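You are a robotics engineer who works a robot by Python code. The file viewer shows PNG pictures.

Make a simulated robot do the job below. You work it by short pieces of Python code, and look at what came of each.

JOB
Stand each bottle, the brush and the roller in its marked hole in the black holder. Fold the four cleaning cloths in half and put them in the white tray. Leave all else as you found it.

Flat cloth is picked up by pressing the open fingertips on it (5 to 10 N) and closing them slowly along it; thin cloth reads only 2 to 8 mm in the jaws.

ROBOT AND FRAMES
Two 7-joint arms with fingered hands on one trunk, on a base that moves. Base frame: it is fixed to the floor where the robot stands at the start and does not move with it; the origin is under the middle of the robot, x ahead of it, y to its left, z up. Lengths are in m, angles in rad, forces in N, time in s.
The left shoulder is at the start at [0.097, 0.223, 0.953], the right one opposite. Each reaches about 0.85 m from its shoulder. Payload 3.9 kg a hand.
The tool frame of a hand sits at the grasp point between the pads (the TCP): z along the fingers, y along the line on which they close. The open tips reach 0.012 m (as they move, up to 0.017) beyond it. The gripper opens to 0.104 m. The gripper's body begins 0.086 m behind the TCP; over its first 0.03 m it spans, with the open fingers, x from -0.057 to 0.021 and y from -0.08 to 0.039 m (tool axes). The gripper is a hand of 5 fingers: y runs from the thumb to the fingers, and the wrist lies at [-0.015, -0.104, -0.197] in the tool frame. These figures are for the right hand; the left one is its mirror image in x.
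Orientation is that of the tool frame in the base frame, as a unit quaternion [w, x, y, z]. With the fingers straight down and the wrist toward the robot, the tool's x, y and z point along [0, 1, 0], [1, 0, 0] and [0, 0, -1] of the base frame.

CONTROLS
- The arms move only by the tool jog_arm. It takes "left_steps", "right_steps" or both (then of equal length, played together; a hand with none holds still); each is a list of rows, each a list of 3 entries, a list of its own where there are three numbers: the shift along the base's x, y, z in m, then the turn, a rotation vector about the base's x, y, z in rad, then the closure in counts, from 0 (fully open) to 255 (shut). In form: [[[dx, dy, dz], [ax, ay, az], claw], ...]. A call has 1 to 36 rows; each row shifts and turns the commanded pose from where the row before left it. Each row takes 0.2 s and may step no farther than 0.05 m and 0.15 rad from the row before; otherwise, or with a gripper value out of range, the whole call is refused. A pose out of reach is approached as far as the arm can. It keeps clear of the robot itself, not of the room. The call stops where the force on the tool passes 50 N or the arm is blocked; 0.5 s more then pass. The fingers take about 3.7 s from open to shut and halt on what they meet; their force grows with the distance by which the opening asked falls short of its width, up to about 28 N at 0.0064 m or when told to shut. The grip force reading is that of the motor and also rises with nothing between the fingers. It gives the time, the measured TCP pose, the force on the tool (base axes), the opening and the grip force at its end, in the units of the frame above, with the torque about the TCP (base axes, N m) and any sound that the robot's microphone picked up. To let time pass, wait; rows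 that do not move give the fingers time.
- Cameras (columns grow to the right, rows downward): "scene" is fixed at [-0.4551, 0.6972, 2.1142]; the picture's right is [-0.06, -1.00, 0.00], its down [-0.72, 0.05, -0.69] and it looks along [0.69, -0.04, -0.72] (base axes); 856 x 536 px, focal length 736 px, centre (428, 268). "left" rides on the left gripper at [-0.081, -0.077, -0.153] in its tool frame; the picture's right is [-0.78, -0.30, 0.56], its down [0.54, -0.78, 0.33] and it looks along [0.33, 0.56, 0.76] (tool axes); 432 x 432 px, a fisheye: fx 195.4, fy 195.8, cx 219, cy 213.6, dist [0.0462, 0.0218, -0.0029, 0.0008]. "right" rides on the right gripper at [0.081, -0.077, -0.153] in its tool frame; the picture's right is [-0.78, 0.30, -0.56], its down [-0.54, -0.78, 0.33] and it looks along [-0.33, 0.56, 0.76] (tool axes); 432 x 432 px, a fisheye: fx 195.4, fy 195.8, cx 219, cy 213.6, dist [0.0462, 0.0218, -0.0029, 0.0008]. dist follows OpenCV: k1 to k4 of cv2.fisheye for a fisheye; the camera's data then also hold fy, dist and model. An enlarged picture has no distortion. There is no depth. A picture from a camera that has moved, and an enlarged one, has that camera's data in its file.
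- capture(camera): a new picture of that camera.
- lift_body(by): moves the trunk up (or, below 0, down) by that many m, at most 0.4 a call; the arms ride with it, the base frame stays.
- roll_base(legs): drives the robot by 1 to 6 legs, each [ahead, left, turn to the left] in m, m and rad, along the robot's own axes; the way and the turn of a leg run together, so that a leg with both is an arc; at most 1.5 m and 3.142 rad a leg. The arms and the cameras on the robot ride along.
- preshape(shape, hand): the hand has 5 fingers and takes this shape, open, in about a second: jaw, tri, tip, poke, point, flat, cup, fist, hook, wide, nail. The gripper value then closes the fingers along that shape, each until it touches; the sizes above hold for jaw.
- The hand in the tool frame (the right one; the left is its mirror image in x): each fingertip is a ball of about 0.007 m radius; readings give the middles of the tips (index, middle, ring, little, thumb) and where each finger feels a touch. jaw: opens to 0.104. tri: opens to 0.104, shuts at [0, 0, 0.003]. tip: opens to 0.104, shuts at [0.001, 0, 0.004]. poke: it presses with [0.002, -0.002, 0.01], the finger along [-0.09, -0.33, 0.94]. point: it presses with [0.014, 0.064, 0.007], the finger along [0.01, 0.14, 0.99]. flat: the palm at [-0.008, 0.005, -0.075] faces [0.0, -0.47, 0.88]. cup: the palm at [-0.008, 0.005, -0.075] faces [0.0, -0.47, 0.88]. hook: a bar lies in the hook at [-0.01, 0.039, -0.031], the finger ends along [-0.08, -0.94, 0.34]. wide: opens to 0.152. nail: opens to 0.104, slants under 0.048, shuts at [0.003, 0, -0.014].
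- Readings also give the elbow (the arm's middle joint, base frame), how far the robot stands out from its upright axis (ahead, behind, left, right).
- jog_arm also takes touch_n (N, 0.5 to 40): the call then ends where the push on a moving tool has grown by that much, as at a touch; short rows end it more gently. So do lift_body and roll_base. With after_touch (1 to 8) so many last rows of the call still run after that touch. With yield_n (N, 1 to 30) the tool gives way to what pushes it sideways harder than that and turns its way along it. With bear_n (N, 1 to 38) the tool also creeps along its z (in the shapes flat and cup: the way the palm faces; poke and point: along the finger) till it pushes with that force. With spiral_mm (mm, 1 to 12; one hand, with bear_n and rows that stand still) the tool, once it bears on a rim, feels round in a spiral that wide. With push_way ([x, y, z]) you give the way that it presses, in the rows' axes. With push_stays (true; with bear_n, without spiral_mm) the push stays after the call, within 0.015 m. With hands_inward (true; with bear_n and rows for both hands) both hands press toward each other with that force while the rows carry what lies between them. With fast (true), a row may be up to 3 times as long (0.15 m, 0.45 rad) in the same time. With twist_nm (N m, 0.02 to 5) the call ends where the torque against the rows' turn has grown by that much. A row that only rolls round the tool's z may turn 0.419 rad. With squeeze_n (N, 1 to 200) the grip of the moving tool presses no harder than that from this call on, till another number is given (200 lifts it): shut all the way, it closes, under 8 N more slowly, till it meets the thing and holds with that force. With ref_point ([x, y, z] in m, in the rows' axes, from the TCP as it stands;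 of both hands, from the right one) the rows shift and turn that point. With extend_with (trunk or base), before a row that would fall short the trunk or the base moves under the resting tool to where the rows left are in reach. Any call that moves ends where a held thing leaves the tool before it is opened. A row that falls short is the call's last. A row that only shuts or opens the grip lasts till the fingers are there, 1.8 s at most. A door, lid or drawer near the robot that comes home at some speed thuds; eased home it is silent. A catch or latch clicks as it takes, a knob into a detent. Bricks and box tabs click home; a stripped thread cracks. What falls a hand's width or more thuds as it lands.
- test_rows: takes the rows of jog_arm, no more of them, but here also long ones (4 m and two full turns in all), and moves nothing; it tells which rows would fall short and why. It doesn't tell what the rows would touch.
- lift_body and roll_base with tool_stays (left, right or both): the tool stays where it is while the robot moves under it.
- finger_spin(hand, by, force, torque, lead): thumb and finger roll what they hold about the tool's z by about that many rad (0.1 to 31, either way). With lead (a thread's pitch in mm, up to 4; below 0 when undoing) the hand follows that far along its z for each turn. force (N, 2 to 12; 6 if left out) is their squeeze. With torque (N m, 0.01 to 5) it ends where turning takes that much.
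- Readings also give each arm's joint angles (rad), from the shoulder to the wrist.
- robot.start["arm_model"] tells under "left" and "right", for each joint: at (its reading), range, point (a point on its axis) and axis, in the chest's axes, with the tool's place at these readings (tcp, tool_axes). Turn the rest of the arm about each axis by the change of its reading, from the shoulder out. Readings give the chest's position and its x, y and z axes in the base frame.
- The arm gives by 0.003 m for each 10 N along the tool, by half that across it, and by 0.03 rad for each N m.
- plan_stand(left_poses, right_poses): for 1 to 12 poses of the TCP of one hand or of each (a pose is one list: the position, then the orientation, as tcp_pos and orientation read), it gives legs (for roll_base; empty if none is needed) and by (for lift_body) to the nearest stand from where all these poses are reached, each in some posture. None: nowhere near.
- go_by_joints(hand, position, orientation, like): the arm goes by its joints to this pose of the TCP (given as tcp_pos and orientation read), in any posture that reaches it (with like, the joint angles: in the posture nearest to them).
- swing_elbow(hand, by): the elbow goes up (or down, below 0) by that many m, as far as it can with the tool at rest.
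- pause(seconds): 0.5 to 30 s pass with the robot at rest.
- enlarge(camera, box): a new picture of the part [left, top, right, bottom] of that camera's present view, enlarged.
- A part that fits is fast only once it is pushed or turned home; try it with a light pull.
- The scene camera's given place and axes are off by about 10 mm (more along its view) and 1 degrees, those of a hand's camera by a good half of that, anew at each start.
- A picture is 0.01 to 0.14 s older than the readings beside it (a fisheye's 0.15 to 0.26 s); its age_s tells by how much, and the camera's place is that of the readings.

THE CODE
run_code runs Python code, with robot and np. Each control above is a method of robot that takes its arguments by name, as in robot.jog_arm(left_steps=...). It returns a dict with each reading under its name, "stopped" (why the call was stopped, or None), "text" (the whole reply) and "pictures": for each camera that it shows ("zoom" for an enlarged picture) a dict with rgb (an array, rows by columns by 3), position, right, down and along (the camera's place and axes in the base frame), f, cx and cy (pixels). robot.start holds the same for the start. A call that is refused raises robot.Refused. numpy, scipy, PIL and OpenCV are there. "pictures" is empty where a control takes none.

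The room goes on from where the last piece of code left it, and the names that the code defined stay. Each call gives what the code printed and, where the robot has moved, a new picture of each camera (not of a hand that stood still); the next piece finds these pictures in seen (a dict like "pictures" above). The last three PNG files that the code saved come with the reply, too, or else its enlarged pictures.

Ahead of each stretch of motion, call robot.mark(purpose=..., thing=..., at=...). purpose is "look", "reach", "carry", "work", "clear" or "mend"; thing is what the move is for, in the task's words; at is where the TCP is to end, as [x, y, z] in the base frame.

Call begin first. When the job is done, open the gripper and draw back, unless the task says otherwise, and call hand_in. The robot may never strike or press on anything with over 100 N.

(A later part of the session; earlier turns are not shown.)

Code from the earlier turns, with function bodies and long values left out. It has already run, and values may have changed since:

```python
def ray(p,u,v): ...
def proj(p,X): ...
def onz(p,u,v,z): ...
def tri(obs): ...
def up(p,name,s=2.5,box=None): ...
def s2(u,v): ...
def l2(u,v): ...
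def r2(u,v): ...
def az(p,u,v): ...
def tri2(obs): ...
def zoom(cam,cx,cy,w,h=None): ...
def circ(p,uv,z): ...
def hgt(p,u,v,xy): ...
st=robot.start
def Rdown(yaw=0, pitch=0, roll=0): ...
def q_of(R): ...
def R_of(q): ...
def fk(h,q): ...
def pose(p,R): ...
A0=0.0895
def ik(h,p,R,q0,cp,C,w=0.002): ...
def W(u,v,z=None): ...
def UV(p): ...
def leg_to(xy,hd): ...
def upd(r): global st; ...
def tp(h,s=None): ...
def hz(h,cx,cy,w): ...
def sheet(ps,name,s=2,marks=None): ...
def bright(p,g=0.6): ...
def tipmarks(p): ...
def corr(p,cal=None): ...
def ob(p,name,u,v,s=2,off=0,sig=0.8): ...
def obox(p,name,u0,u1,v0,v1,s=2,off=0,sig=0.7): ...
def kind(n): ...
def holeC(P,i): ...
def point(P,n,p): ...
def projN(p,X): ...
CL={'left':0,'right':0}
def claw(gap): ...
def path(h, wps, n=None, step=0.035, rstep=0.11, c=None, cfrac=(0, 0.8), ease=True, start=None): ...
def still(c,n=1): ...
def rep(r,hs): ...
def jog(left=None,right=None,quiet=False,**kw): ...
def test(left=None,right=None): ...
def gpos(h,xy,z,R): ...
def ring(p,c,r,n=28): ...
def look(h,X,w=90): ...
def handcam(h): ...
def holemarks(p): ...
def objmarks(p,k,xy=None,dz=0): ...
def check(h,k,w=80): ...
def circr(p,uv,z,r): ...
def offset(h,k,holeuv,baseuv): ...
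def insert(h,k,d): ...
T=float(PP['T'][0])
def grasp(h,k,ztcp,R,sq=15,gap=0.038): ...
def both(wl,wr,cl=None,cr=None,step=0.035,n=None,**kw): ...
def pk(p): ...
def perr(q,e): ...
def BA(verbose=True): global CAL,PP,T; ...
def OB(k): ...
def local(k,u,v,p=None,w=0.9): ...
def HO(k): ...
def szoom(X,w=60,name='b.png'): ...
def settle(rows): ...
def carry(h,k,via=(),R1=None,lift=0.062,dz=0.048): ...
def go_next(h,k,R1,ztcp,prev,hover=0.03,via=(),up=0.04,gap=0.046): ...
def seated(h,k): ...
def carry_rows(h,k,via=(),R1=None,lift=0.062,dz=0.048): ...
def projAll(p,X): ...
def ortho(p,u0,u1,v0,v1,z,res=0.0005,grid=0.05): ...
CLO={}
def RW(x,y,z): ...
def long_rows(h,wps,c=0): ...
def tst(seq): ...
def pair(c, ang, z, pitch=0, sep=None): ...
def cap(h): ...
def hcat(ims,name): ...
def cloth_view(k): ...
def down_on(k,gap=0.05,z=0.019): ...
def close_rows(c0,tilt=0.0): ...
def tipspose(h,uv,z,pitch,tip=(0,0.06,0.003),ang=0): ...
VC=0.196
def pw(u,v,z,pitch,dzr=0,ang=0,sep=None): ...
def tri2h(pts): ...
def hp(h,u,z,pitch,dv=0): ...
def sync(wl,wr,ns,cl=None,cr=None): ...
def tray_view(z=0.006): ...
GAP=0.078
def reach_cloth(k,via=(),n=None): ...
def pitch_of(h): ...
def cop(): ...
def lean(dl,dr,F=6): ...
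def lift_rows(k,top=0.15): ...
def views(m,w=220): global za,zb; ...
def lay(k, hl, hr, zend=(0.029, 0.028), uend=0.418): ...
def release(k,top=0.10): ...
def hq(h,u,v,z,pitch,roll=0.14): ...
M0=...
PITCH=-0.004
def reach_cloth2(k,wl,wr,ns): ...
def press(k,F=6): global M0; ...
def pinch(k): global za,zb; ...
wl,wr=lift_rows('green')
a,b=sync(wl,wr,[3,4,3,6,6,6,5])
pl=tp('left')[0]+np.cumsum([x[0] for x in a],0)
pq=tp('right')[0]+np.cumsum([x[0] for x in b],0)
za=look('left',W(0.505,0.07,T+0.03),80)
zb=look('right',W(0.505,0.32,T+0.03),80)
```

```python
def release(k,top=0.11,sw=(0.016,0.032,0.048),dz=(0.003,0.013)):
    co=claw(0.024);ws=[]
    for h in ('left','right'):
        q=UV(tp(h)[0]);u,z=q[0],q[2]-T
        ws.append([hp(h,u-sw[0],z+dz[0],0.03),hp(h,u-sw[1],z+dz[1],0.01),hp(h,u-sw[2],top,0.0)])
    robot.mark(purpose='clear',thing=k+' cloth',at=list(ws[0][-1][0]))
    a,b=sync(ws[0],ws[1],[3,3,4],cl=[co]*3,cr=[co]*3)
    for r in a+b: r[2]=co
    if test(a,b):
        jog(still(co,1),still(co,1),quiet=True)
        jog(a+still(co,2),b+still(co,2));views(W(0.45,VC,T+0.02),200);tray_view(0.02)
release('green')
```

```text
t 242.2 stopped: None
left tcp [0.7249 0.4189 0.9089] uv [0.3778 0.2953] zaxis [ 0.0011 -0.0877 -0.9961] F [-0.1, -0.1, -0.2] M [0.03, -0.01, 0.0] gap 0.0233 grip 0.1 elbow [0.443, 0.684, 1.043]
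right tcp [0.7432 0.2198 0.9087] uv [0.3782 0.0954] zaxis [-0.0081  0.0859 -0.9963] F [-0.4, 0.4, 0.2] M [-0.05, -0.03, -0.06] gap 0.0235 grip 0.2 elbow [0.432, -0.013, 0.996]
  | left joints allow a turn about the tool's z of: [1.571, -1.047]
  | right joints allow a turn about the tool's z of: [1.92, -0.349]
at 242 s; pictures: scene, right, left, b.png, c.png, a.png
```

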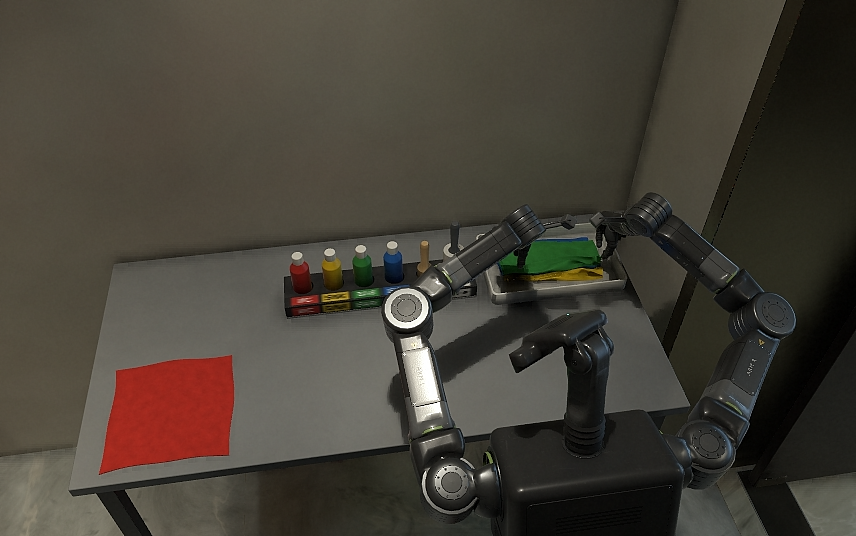

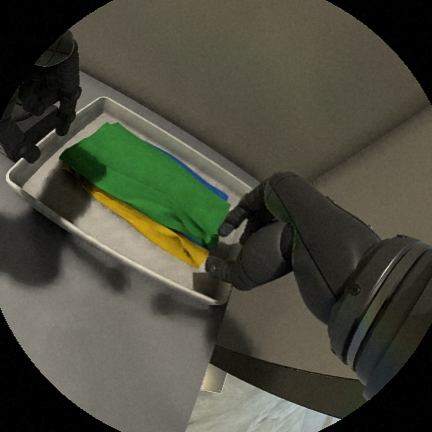

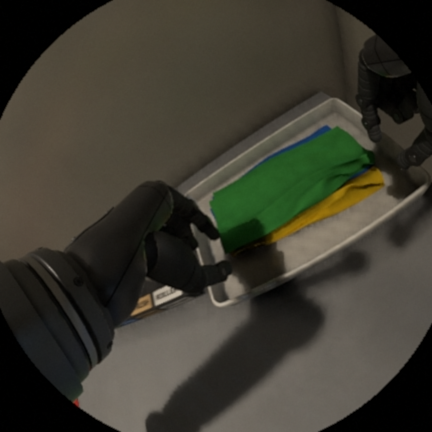

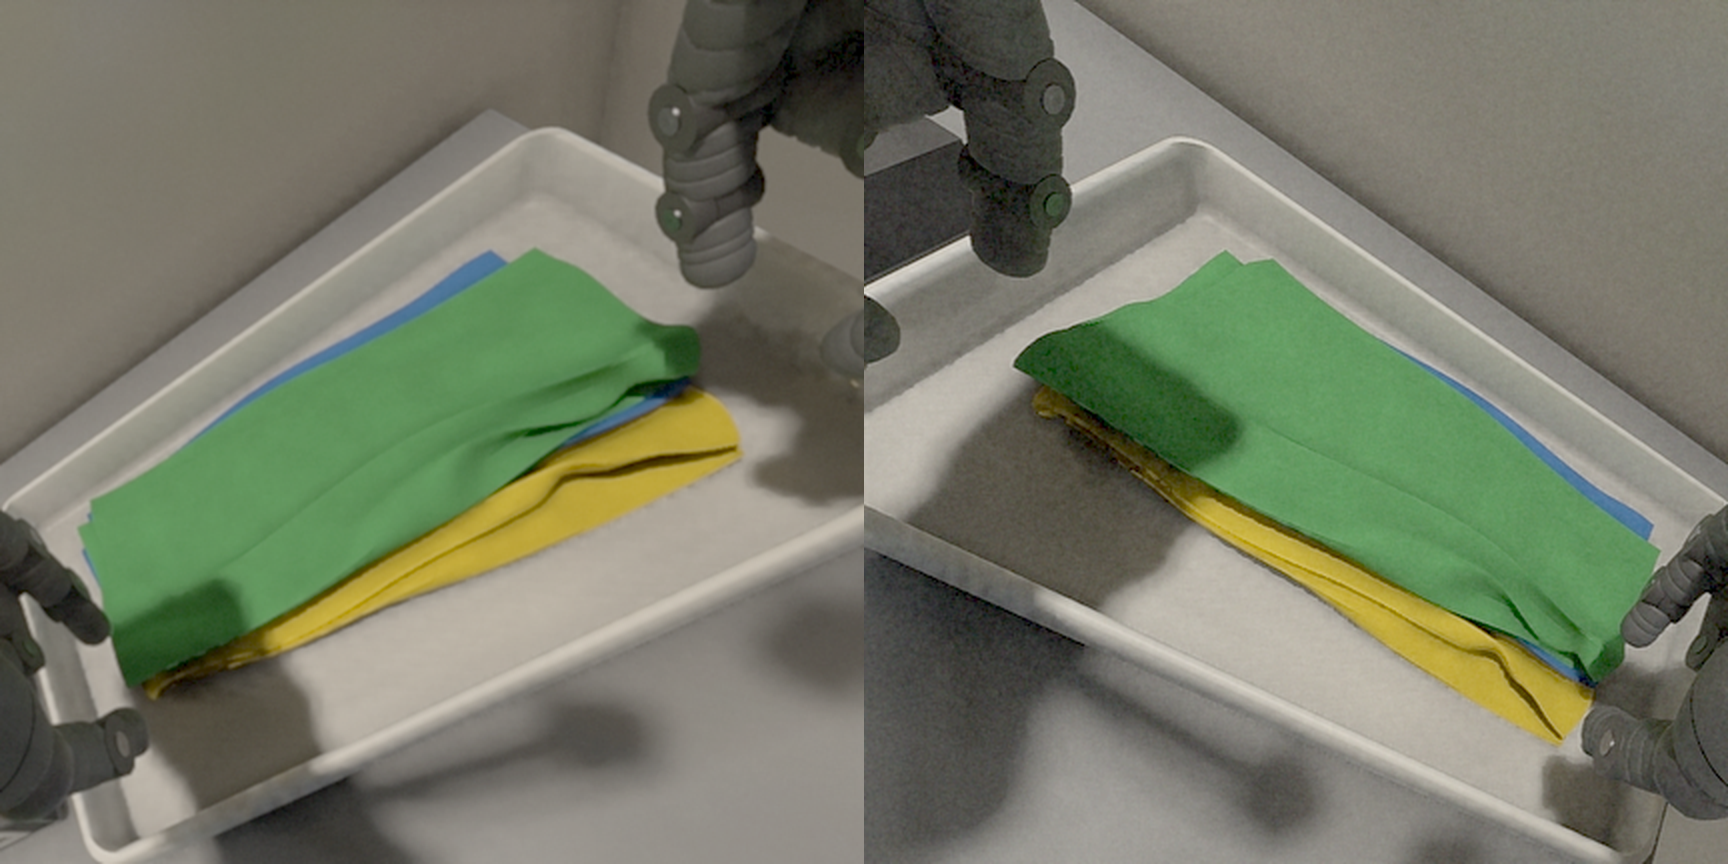

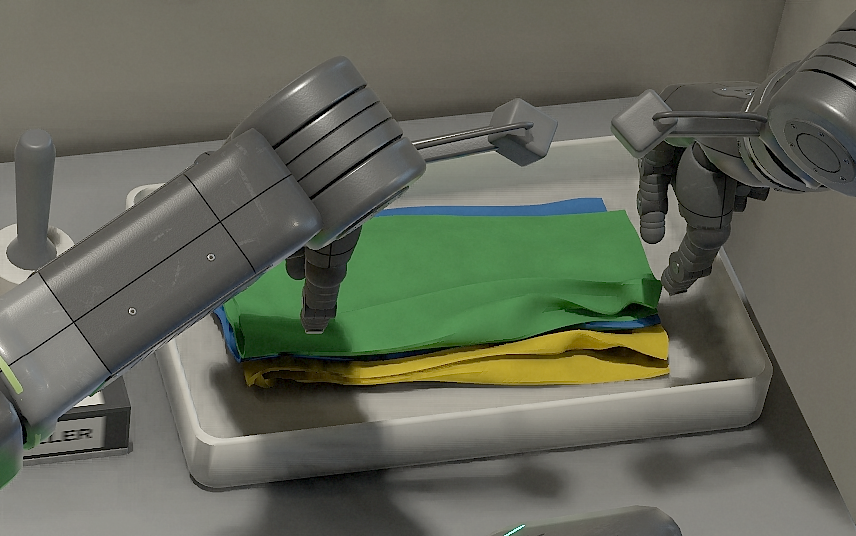

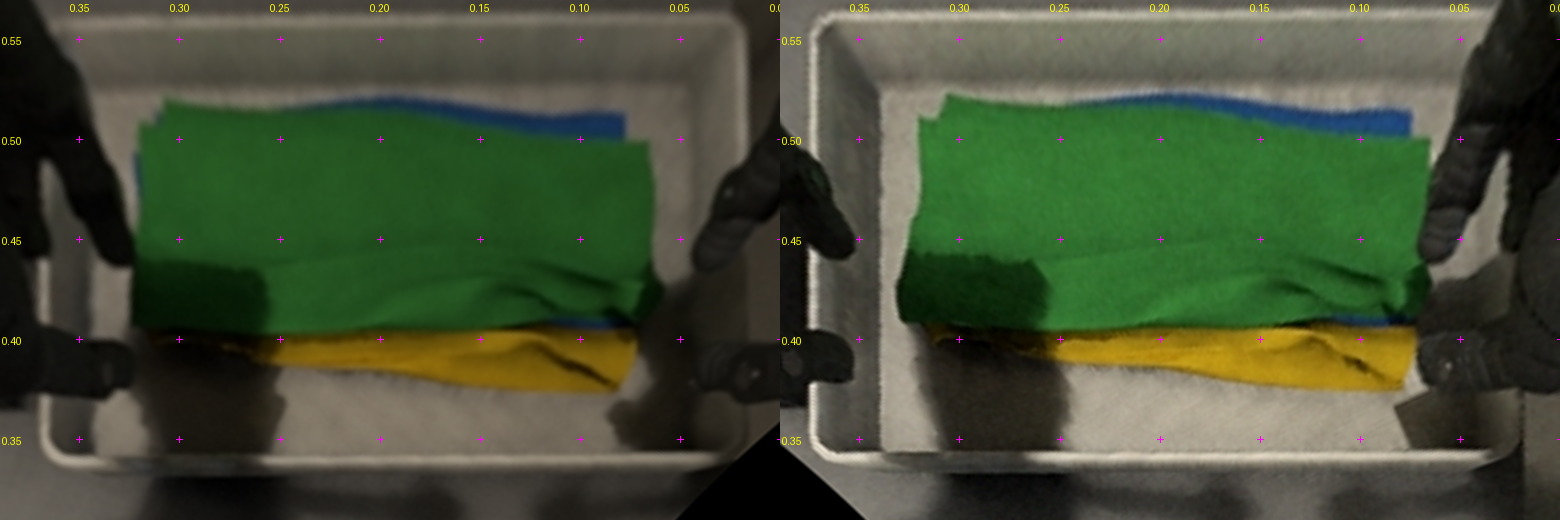

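```python
CLO['red']=(np.array([0.1495,1.082]),0.0185)
cc=claw(GAP)
wl=[];wr=[]
for (u,v,z,p,an) in [(0.26,0.27,0.11,0.0,0.0),(0.151,0.465,0.07,PITCH,0.0185)]:
    l,r_=pw(u,v,z,p,ang=an);wl.append(l);wr.append(r_)
a,b=sync(wl,wr,[5,7],cl=[(CL['left']+cc)/2,cc],cr=[(CL['right']+cc)/2,cc])
print(max(np.linalg.norm(x[0]) for x in a+b))
robot.mark(purpose='reach',thing='red cloth',at=list(pair(CLO['red'][0],CLO['red'][1],T+0.0165,PITCH)[0][0]))
if test(a,b):
    r=jog(a,b)
    if not r['stopped']:
        print({k:v for k,v in st.items() if k.startswith('stands')})
        r=upd(robot.roll_base(legs=[leg_to(W(-0.294,0.952)[:2],A0)]));rep(r,['left','right'])
        print(st['robot x, y, heading'],UV(np.r_[st['robot x, y, heading'][:2],0]))
        cloth_view('red')
```

```text
0.03762032853698116
t 245.8 stopped: None
left tcp [0.4732 0.6684 0.8689] uv [0.1494 0.5663] zaxis [ 0.0097 -0.0731 -0.9973] F [-0.2, 0.3, -0.3] M [-0.04, -0.05, -0.01] gap 0.0812 grip 0.0 elbow [0.22, 0.942, 0.992]
right tcp [0.4937 0.4696 0.8701] uv [0.1521 0.3665] zaxis [-0.0168  0.0741 -0.9971] F [-0.5, 0.5, 0.2] M [-0.06, -0.05, -0.07] gap 0.0804 grip 0.0 elbow [0.488, 0.141, 1.036]
  | left joints allow a turn about the tool's z of: [4.014, -2.269]
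  | right joints allow a turn about the tool's z of: [5.061, -1.222]
{'stands out': [0.5, 0.45, 0.59, 0.36]}
t 249.8 stopped: None
left tcp [0.4109 1.2701 0.8689] uv [0.1411 1.1712] zaxis [ 0.0118 -0.0772 -0.9969] F [-0.2, 0.1, -0.2] M [-0.01, -0.04, 0.01] gap 0.0812 grip 0.0 elbow [0.154, 1.54, 0.991]
right tcp [0.4345 1.0711 0.8698] uv [0.1469 0.9709] zaxis [-0.0172  0.074  -0.9971] F [-0.4, 0.4, 0.4] M [-0.06, -0.03, -0.05] gap 0.0804 grip 0.2 elbow [0.432, 0.742, 1.036]
[-0.0055, 0.9918, 0.102] [-0.2985  0.9312  0.    ]
at 250 s; pictures: scene, right, left, a.png
```

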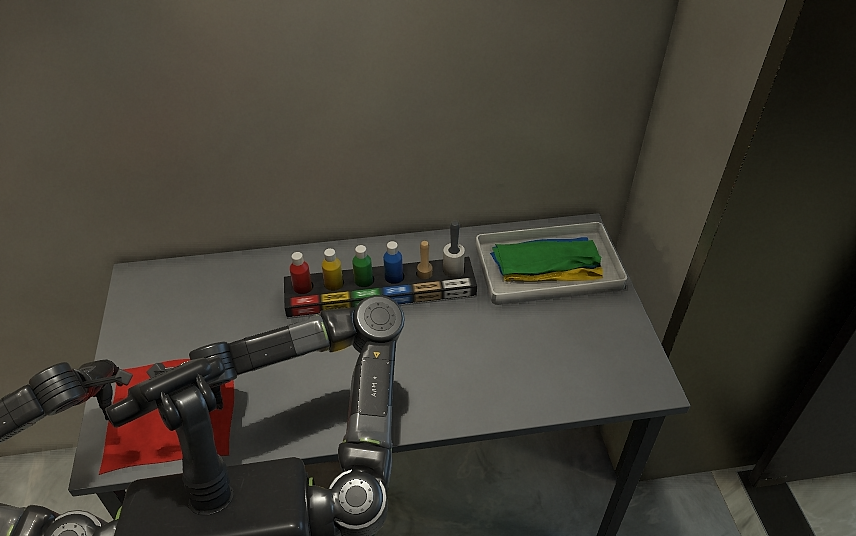

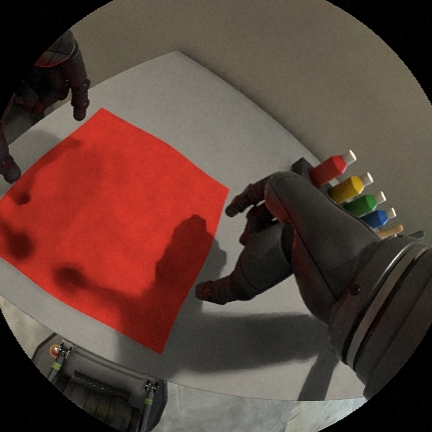

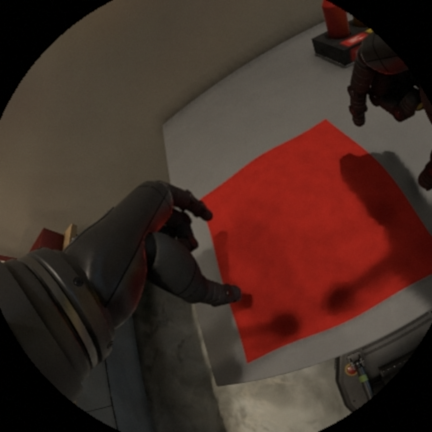

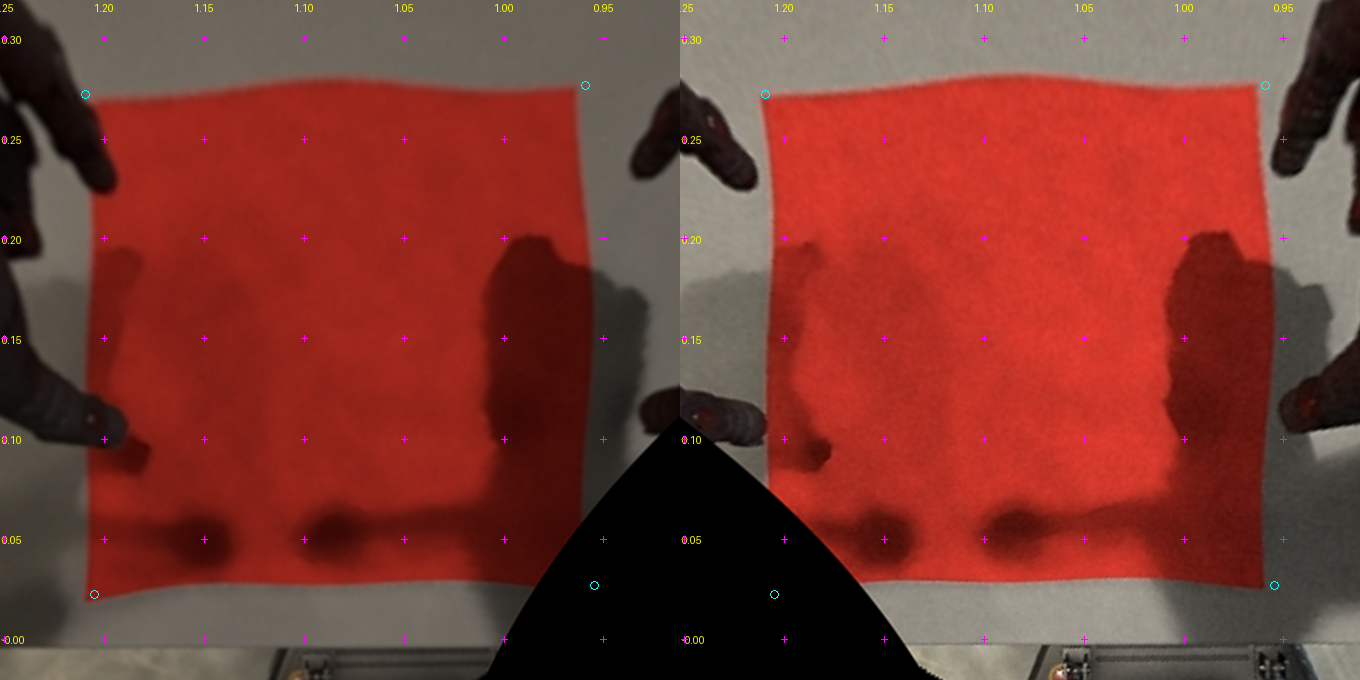

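```python
CLO['red']=(np.array([0.1495,1.0817]),0.0185)
ce,an=CLO['red'];l,r_=pair(ce,an,T+0.0165,PITCH)
a,b=sync([(l[0]+[0,0,0.022],l[1]),l],[(r_[0]+[0,0,0.022],r_[1]),r_],[3,3])
if test(a,b):
    jog(a+still(cc,1),b+still(cc,1),squeeze_n=12);print(st['left_fingertips'][0::4],st['right_fingertips'][0::4]);cloth_view('red')
```

```text
t 252.1 stopped: None
left tcp [0.4176 1.2795 0.8154] uv [0.1487 1.1799] zaxis [ 0.0059 -0.0803 -0.9968] F [0.0, 0.2, -0.2] M [-0.03, -0.01, -0.01] gap 0.0812 grip 0.1 elbow [0.14, 1.545, 0.97]
right tcp [0.4388 1.0809 0.8155] uv [0.152  0.9802] zaxis [-0.0169  0.0741 -0.9971] F [-0.5, 0.3, -0.2] M [-0.03, -0.08, -0.06] gap 0.0804 grip 0.0 elbow [0.439, 0.753, 1.007]
  | left joints allow a turn about the tool's z of: [4.014, -2.094]
  | right joints allow a turn about the tool's z of: [5.411, -1.222]
[[-0.0004, 0.0463, 0.0033], [0.0, -0.0467, 0.0029]] [[0.0003, 0.046, 0.0033], [-0.0001, -0.0465, 0.0034]]
at 252 s; pictures: scene, right, left, a.png
```

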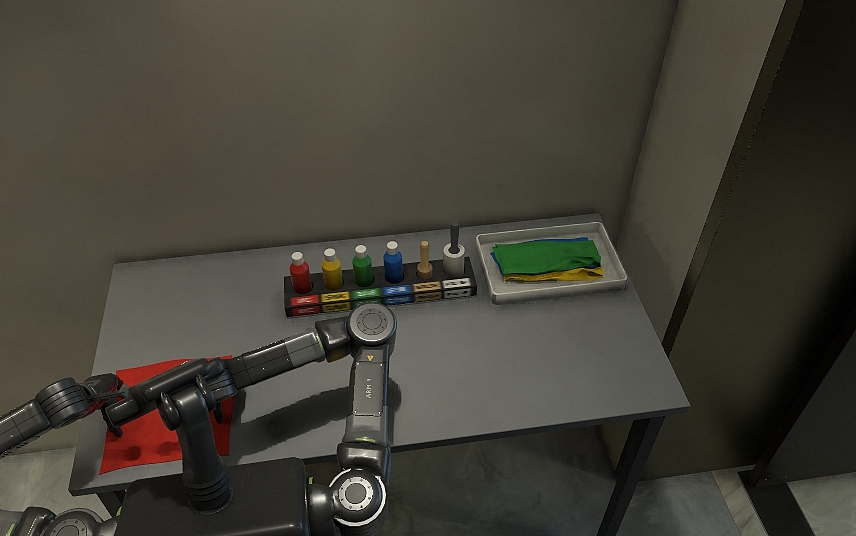

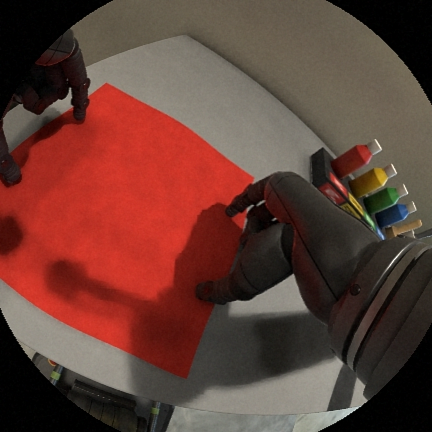

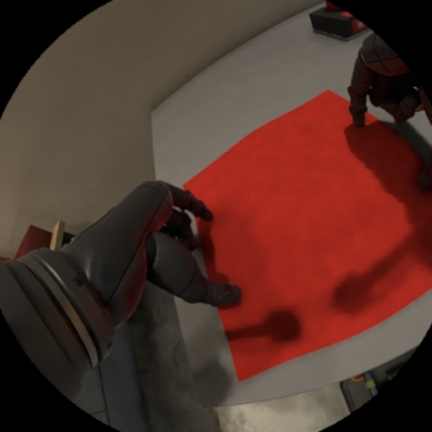

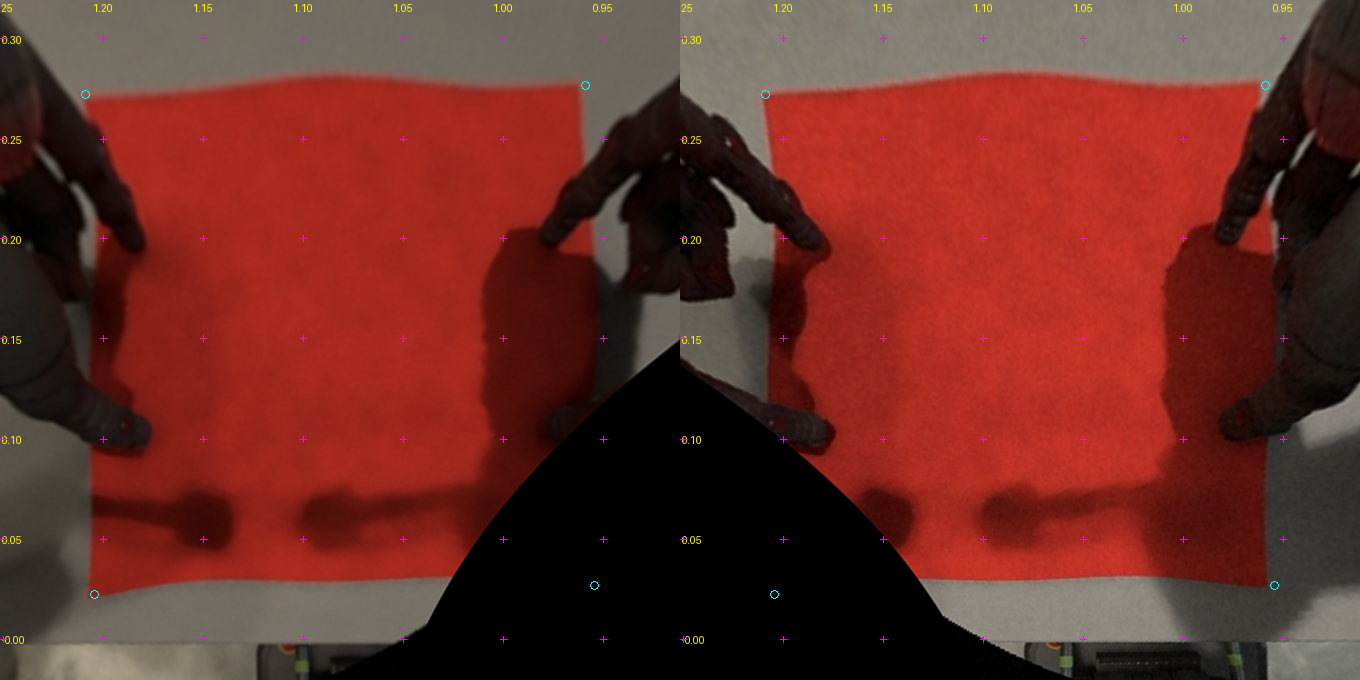

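```python
pinch('red')
```

```text
t 253.6 stopped: None
left tcp [0.4179 1.2796 0.812 ] uv [0.149 1.18 ] zaxis [ 0.007  -0.0788 -0.9969] F [-0.8, -0.1, 6.3] M [0.05, -0.2, 0.03] gap 0.0629 grip 1.8 elbow [0.139, 1.545, 0.969]
right tcp [0.4387 1.0815 0.8124] uv [0.152  0.9808] zaxis [-0.0076  0.0845 -0.9964] F [-0.6, 0.4, 5.0] M [-0.04, -0.04, -0.04] gap 0.0618 grip 1.6 elbow [0.44, 0.752, 1.004]
  | left joints allow a turn about the tool's z of: [4.014, -1.745]
  | right joints allow a turn about the tool's z of: [5.411, -1.222]
left Fz 6.5 Fu -0.8236122067177362 cop 0.031607648197463076 pitch -0.00011402598167837449
right Fz 5.2 Fu -0.0906616986173196 cop -0.007641620931347907 pitch 2.1094682142098295e-05
t 255.0 stopped: None
left tcp [0.4174 1.2797 0.812 ] uv [0.1485 1.1802] zaxis [ 0.0112 -0.0801 -0.9967] F [0.6, -0.1, 5.2] M [-0.01, 0.12, -0.01] gap 0.0626 grip 0.6 elbow [0.137, 1.5451, 0.968]
right tcp [0.4388 1.0817 0.8122] uv [0.1521 0.981 ] zaxis [-0.0076  0.0845 -0.9964] F [-0.2, 0.1, 6.4] M [-0.07, 0.02, -0.05] gap 0.0614 grip 0.8 elbow [0.44, 0.752, 1.004]
  | left joints allow a turn about the tool's z of: [4.014, -1.745]
  | right joints allow a turn about the tool's z of: [5.411, -1.222]
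left Fz 5.4 Fu 0.5707843601891484 cop -0.024809388507872968 pitch 0.004016088594205687
right Fz 6.6000000000000005 Fu 0.2809231520137024 cop -0.016100777563016866 pitch 2.1094682142098295e-05
at 255 s; pictures: scene, right, left, b.png, a.png
```

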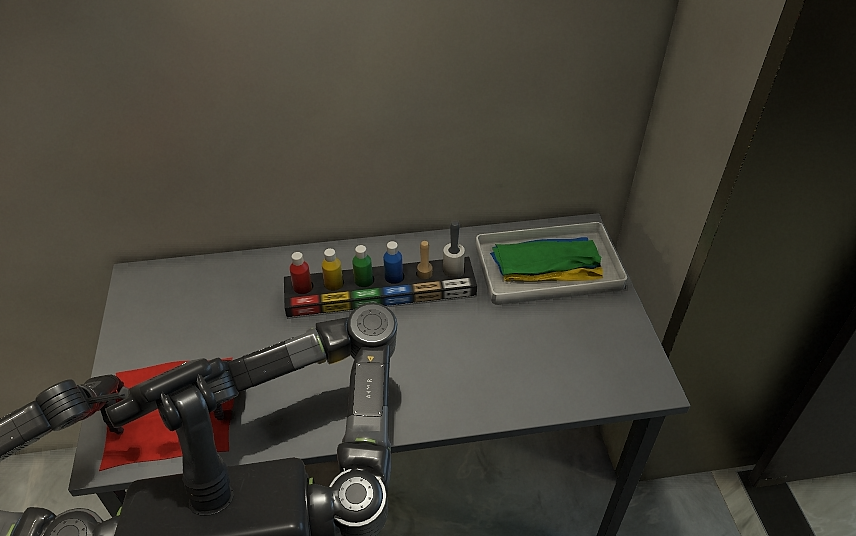

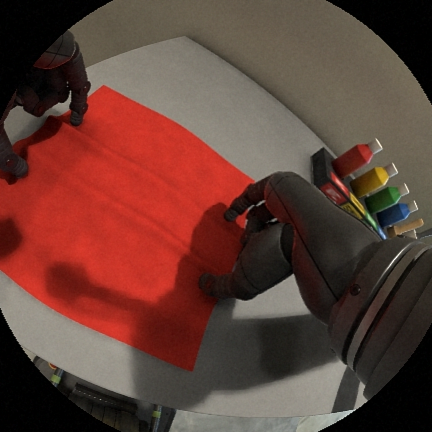

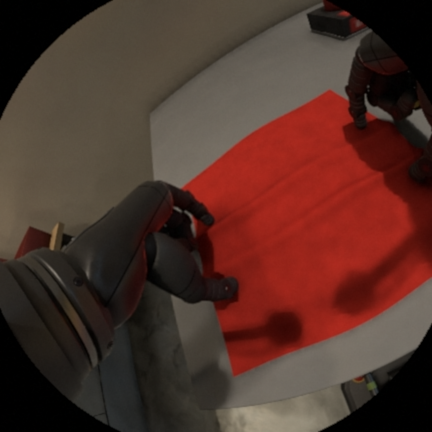

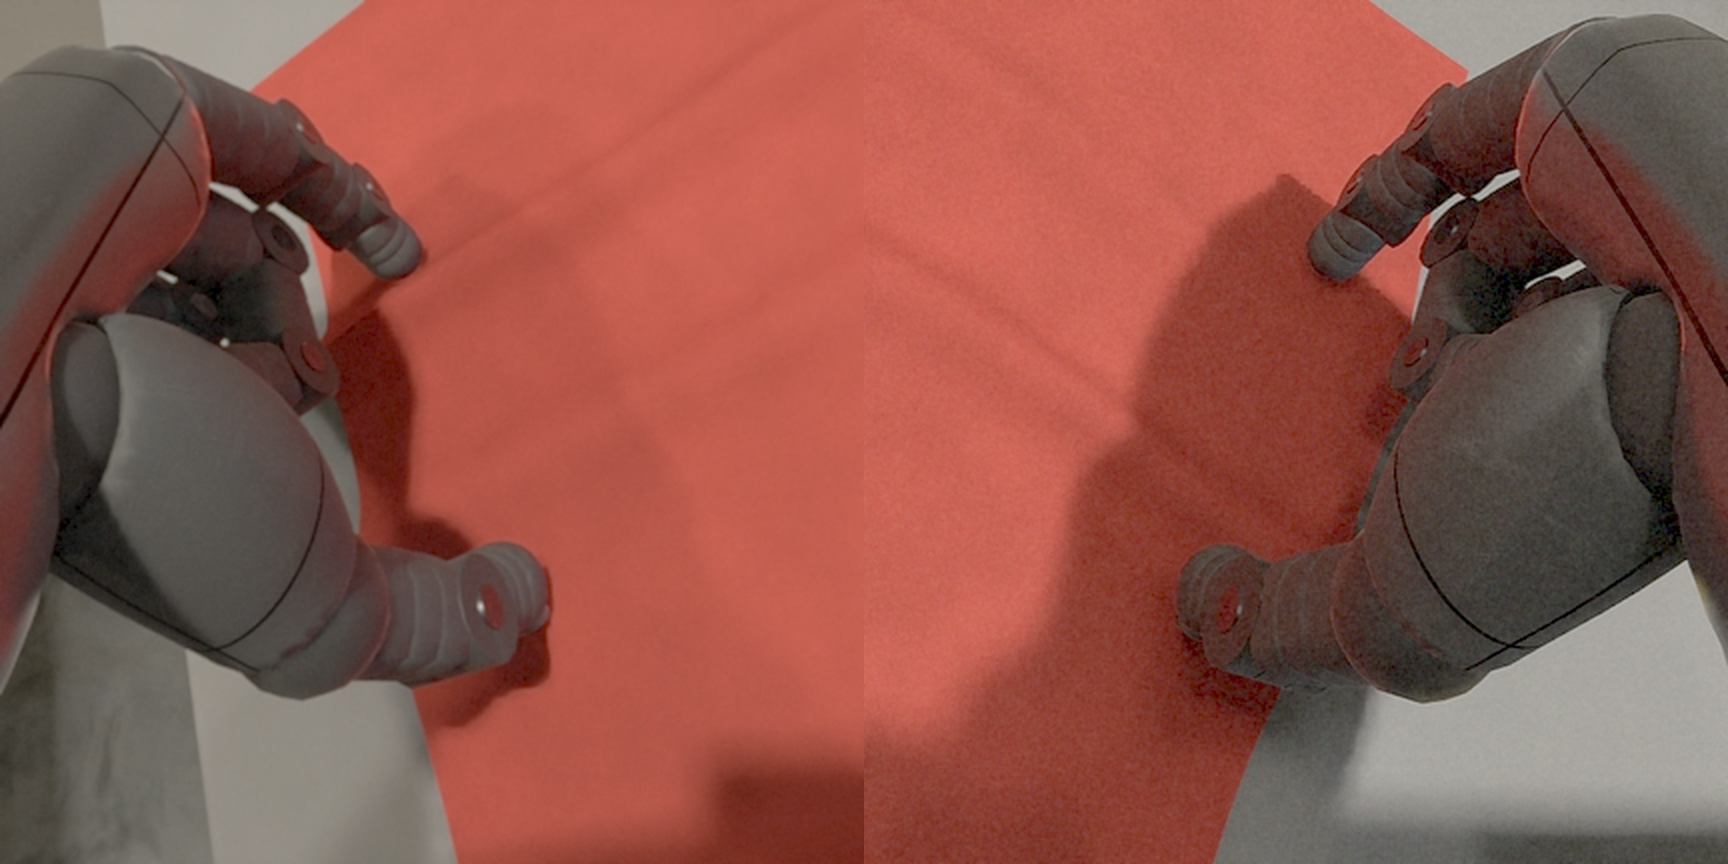

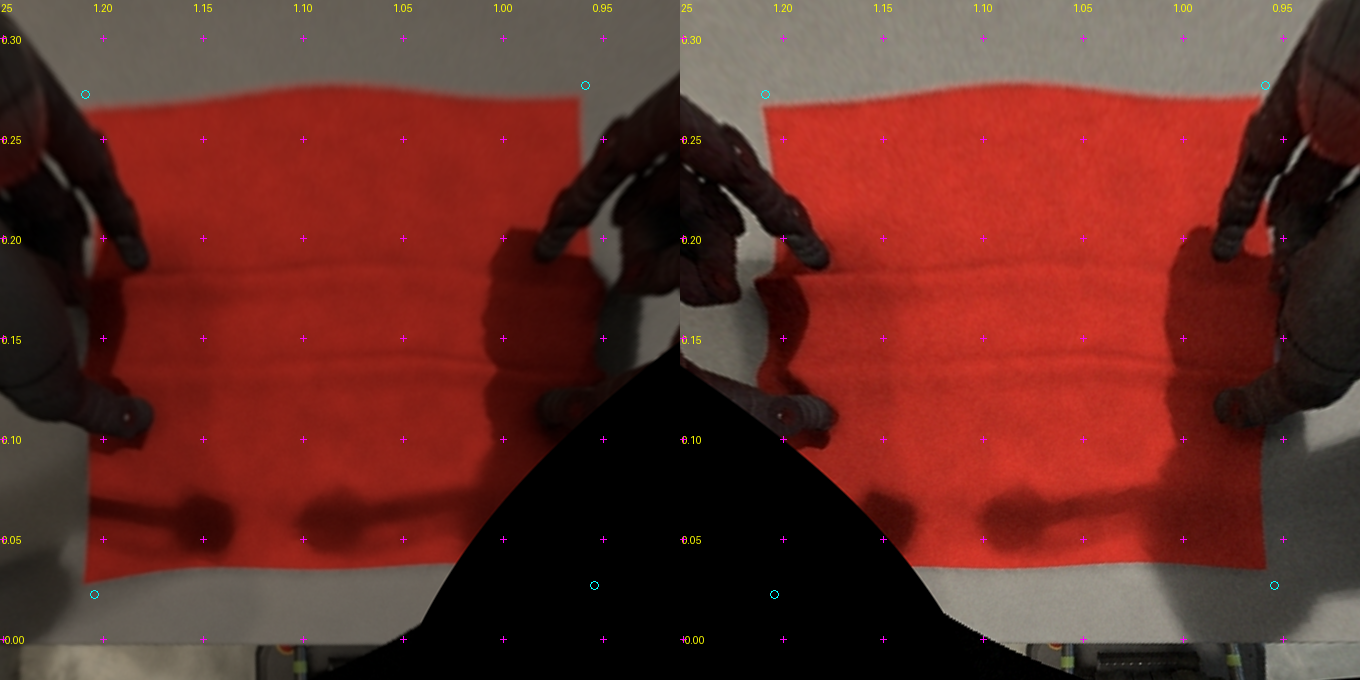

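```python
cp_=lean(-0.005,-0.004)
if all(abs(v)<0.024 for v in cp_.values()) and all(st[h+'_contact_force'][2]-M0[h][0][2]>3.5 for h in CL):
    r=jog(still(255,3),still(255,3),bear_n=6,squeeze_n=12);print(r['left_fingertips'][0::4],r['right_fingertips'][0::4])
za=look('left',tp('left')[0],150);zb=look('right',tp('right')[0],150);sheet([bright(za,0.5),bright(zb,0.5)],'b.png');cloth_view('red')
```

```text
t 256.0 stopped: None
left tcp [0.4174 1.2797 0.812 ] uv [0.1485 1.1802] zaxis [ 0.0112 -0.0801 -0.9967] F [0.4, -0.1, 5.1] M [0.0, 0.1, -0.01] gap 0.0626 grip 0.8 elbow [0.138, 1.545, 0.968]
right tcp [0.4387 1.0817 0.8122] uv [0.152 0.981] zaxis [-0.0076  0.0845 -0.9964] F [-0.3, -0.1, 6.6] M [-0.06, 0.04, -0.04] gap 0.0614 grip 0.8 elbow [0.44, 0.752, 1.004]
  | left joints allow a turn about the tool's z of: [4.014, -1.745]
  | right joints allow a turn about the tool's z of: [5.411, -1.222]
left Fz 5.3 Fu 0.37158485063102203 cop -0.020936933351959938 pitch 0.004016088594205687
right Fz 6.8 Fu 0.16344728491115212 cop -0.018235153340797287 pitch 2.1094682142098295e-05
t 257.4 stopped: None
left tcp [0.4174 1.2797 0.8101] uv [0.1485 1.1802] zaxis [ 0.0127 -0.0814 -0.9966] F [1.2, 0.5, 2.3] M [-0.02, -0.04, 0.0] gap 0.0212 grip 11.9 elbow [0.137, 1.545, 0.968]
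right tcp [0.4381 1.0819 0.8106] uv [0.1514 0.9813] zaxis [-0.0127  0.0757 -0.997 ] F [-1.5, 0.9, 2.5] M [-0.02, -0.01, -0.04] gap 0.0217 grip 12.2 elbow [0.44, 0.754, 1.004]
  | left joints allow a turn about the tool's z of: [4.014, -1.745]
  | right joints allow a turn about the tool's z of: [5.411, -1.222]
[[-0.0014, 0.0102, 0.0008], [-0.0009, -0.0077, -0.0002]] [[0.0003, 0.0087, 0.0006], [0.0006, -0.0091, 0.0002]]
at 258 s; pictures: scene, right, left, b.png, a.png
```

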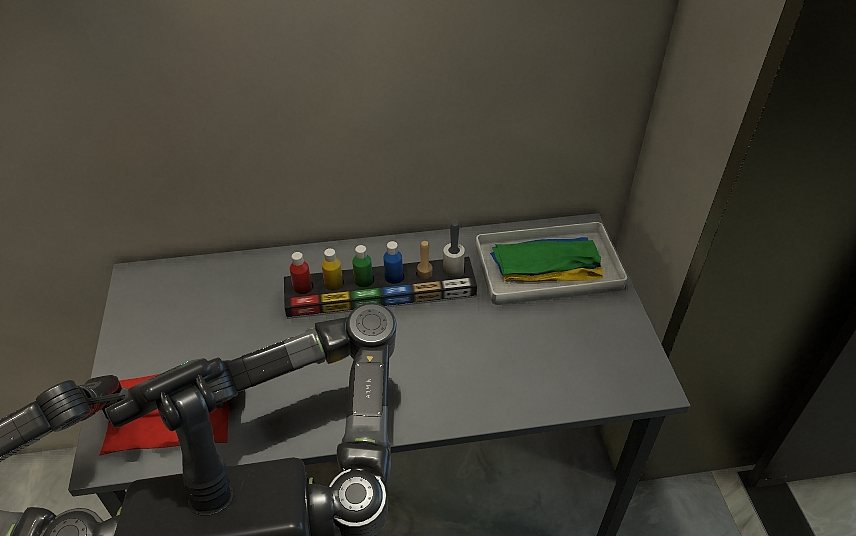

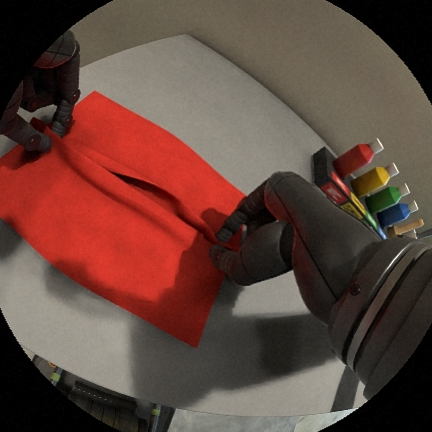

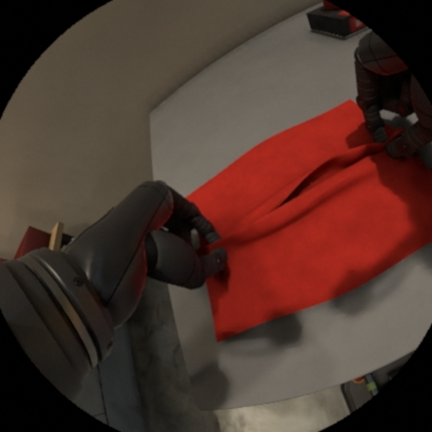

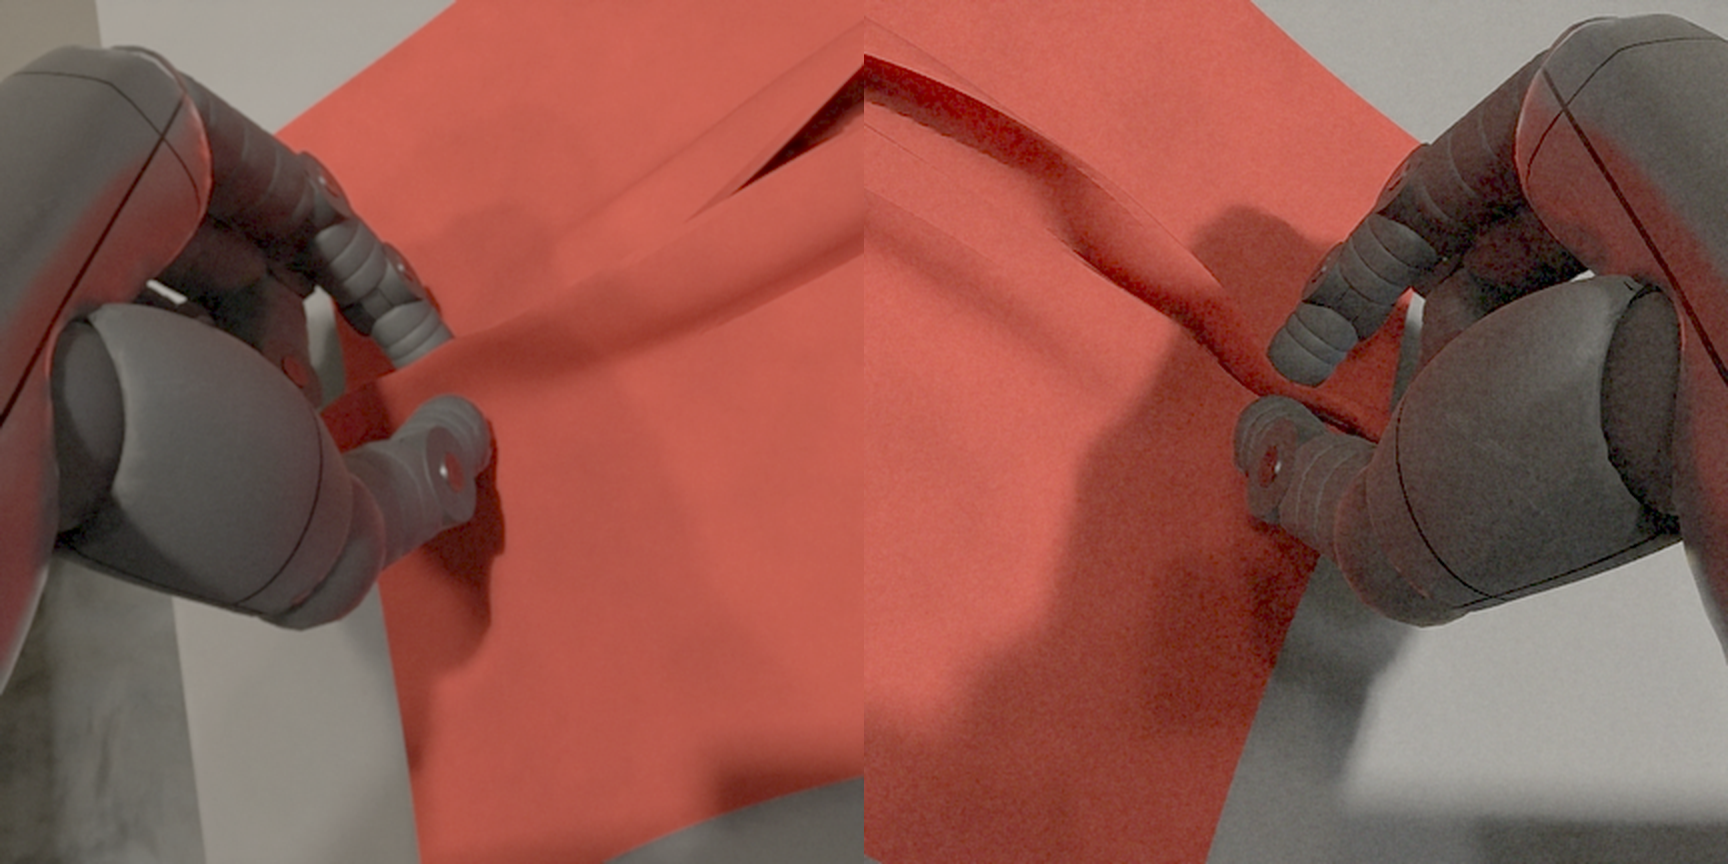

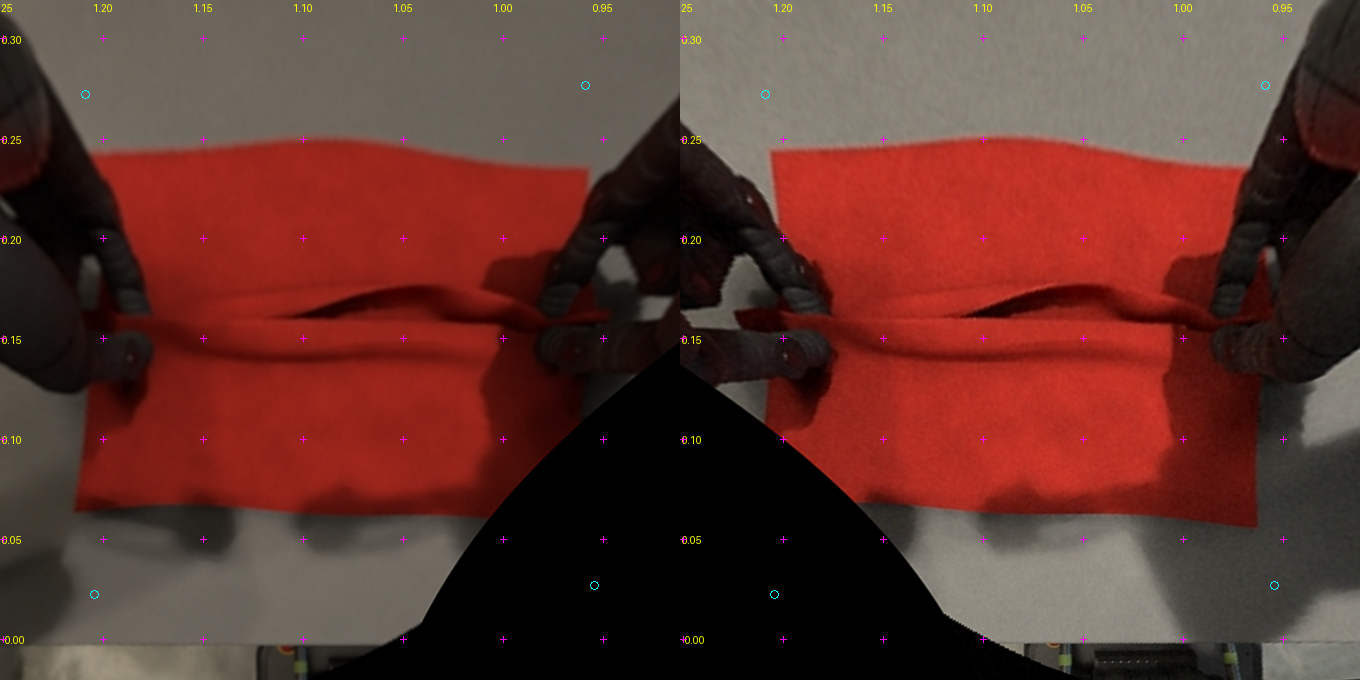

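```python
wl,wr=lift_rows('red')
l,r_=pw(0.185,1.0,0.155,0.03,ang=0.012);wl.append(l);wr.append(r_)
a,b=sync(wl,wr,[3,4,3,5])
robot.mark(purpose='carry',thing='red cloth',at=list(hp('left',0.426,0.047,0.05)[0]))
if test(a,b):
    jog(a+still(255,2),b+still(255,2))
    m=(tp('left')[0]+tp('right')[0])/2-[0,0,0.06]
    za=look('left',m,230);zb=look('right',m,230);sheet([bright(za,0.5),bright(zb,0.5)],'b.png')
```

```text
t 261.8 stopped: None
left tcp [0.4597 1.2027 0.9527] uv [0.1837 1.0997] zaxis [ 0.0306 -0.0734 -0.9968] F [0.2, 0.3, -0.3] M [-0.05, 0.01, -0.03] gap 0.0107 grip 12.0 elbow [0.247, 1.487, 1.042]
right tcp [0.4804 1.0033 0.9519] uv [0.1865 0.8992] zaxis [ 0.0212  0.0887 -0.9958] F [-0.6, 0.4, 0.3] M [-0.04, -0.04, -0.07] gap 0.006 grip 11.7 elbow [0.402, 0.668, 1.071]
  | left joints allow a turn about the tool's z of: [3.665, -2.443]
  | right joints allow a turn about the tool's z of: [4.538, -1.047]
at 262 s; pictures: scene, right, left, b.png
```

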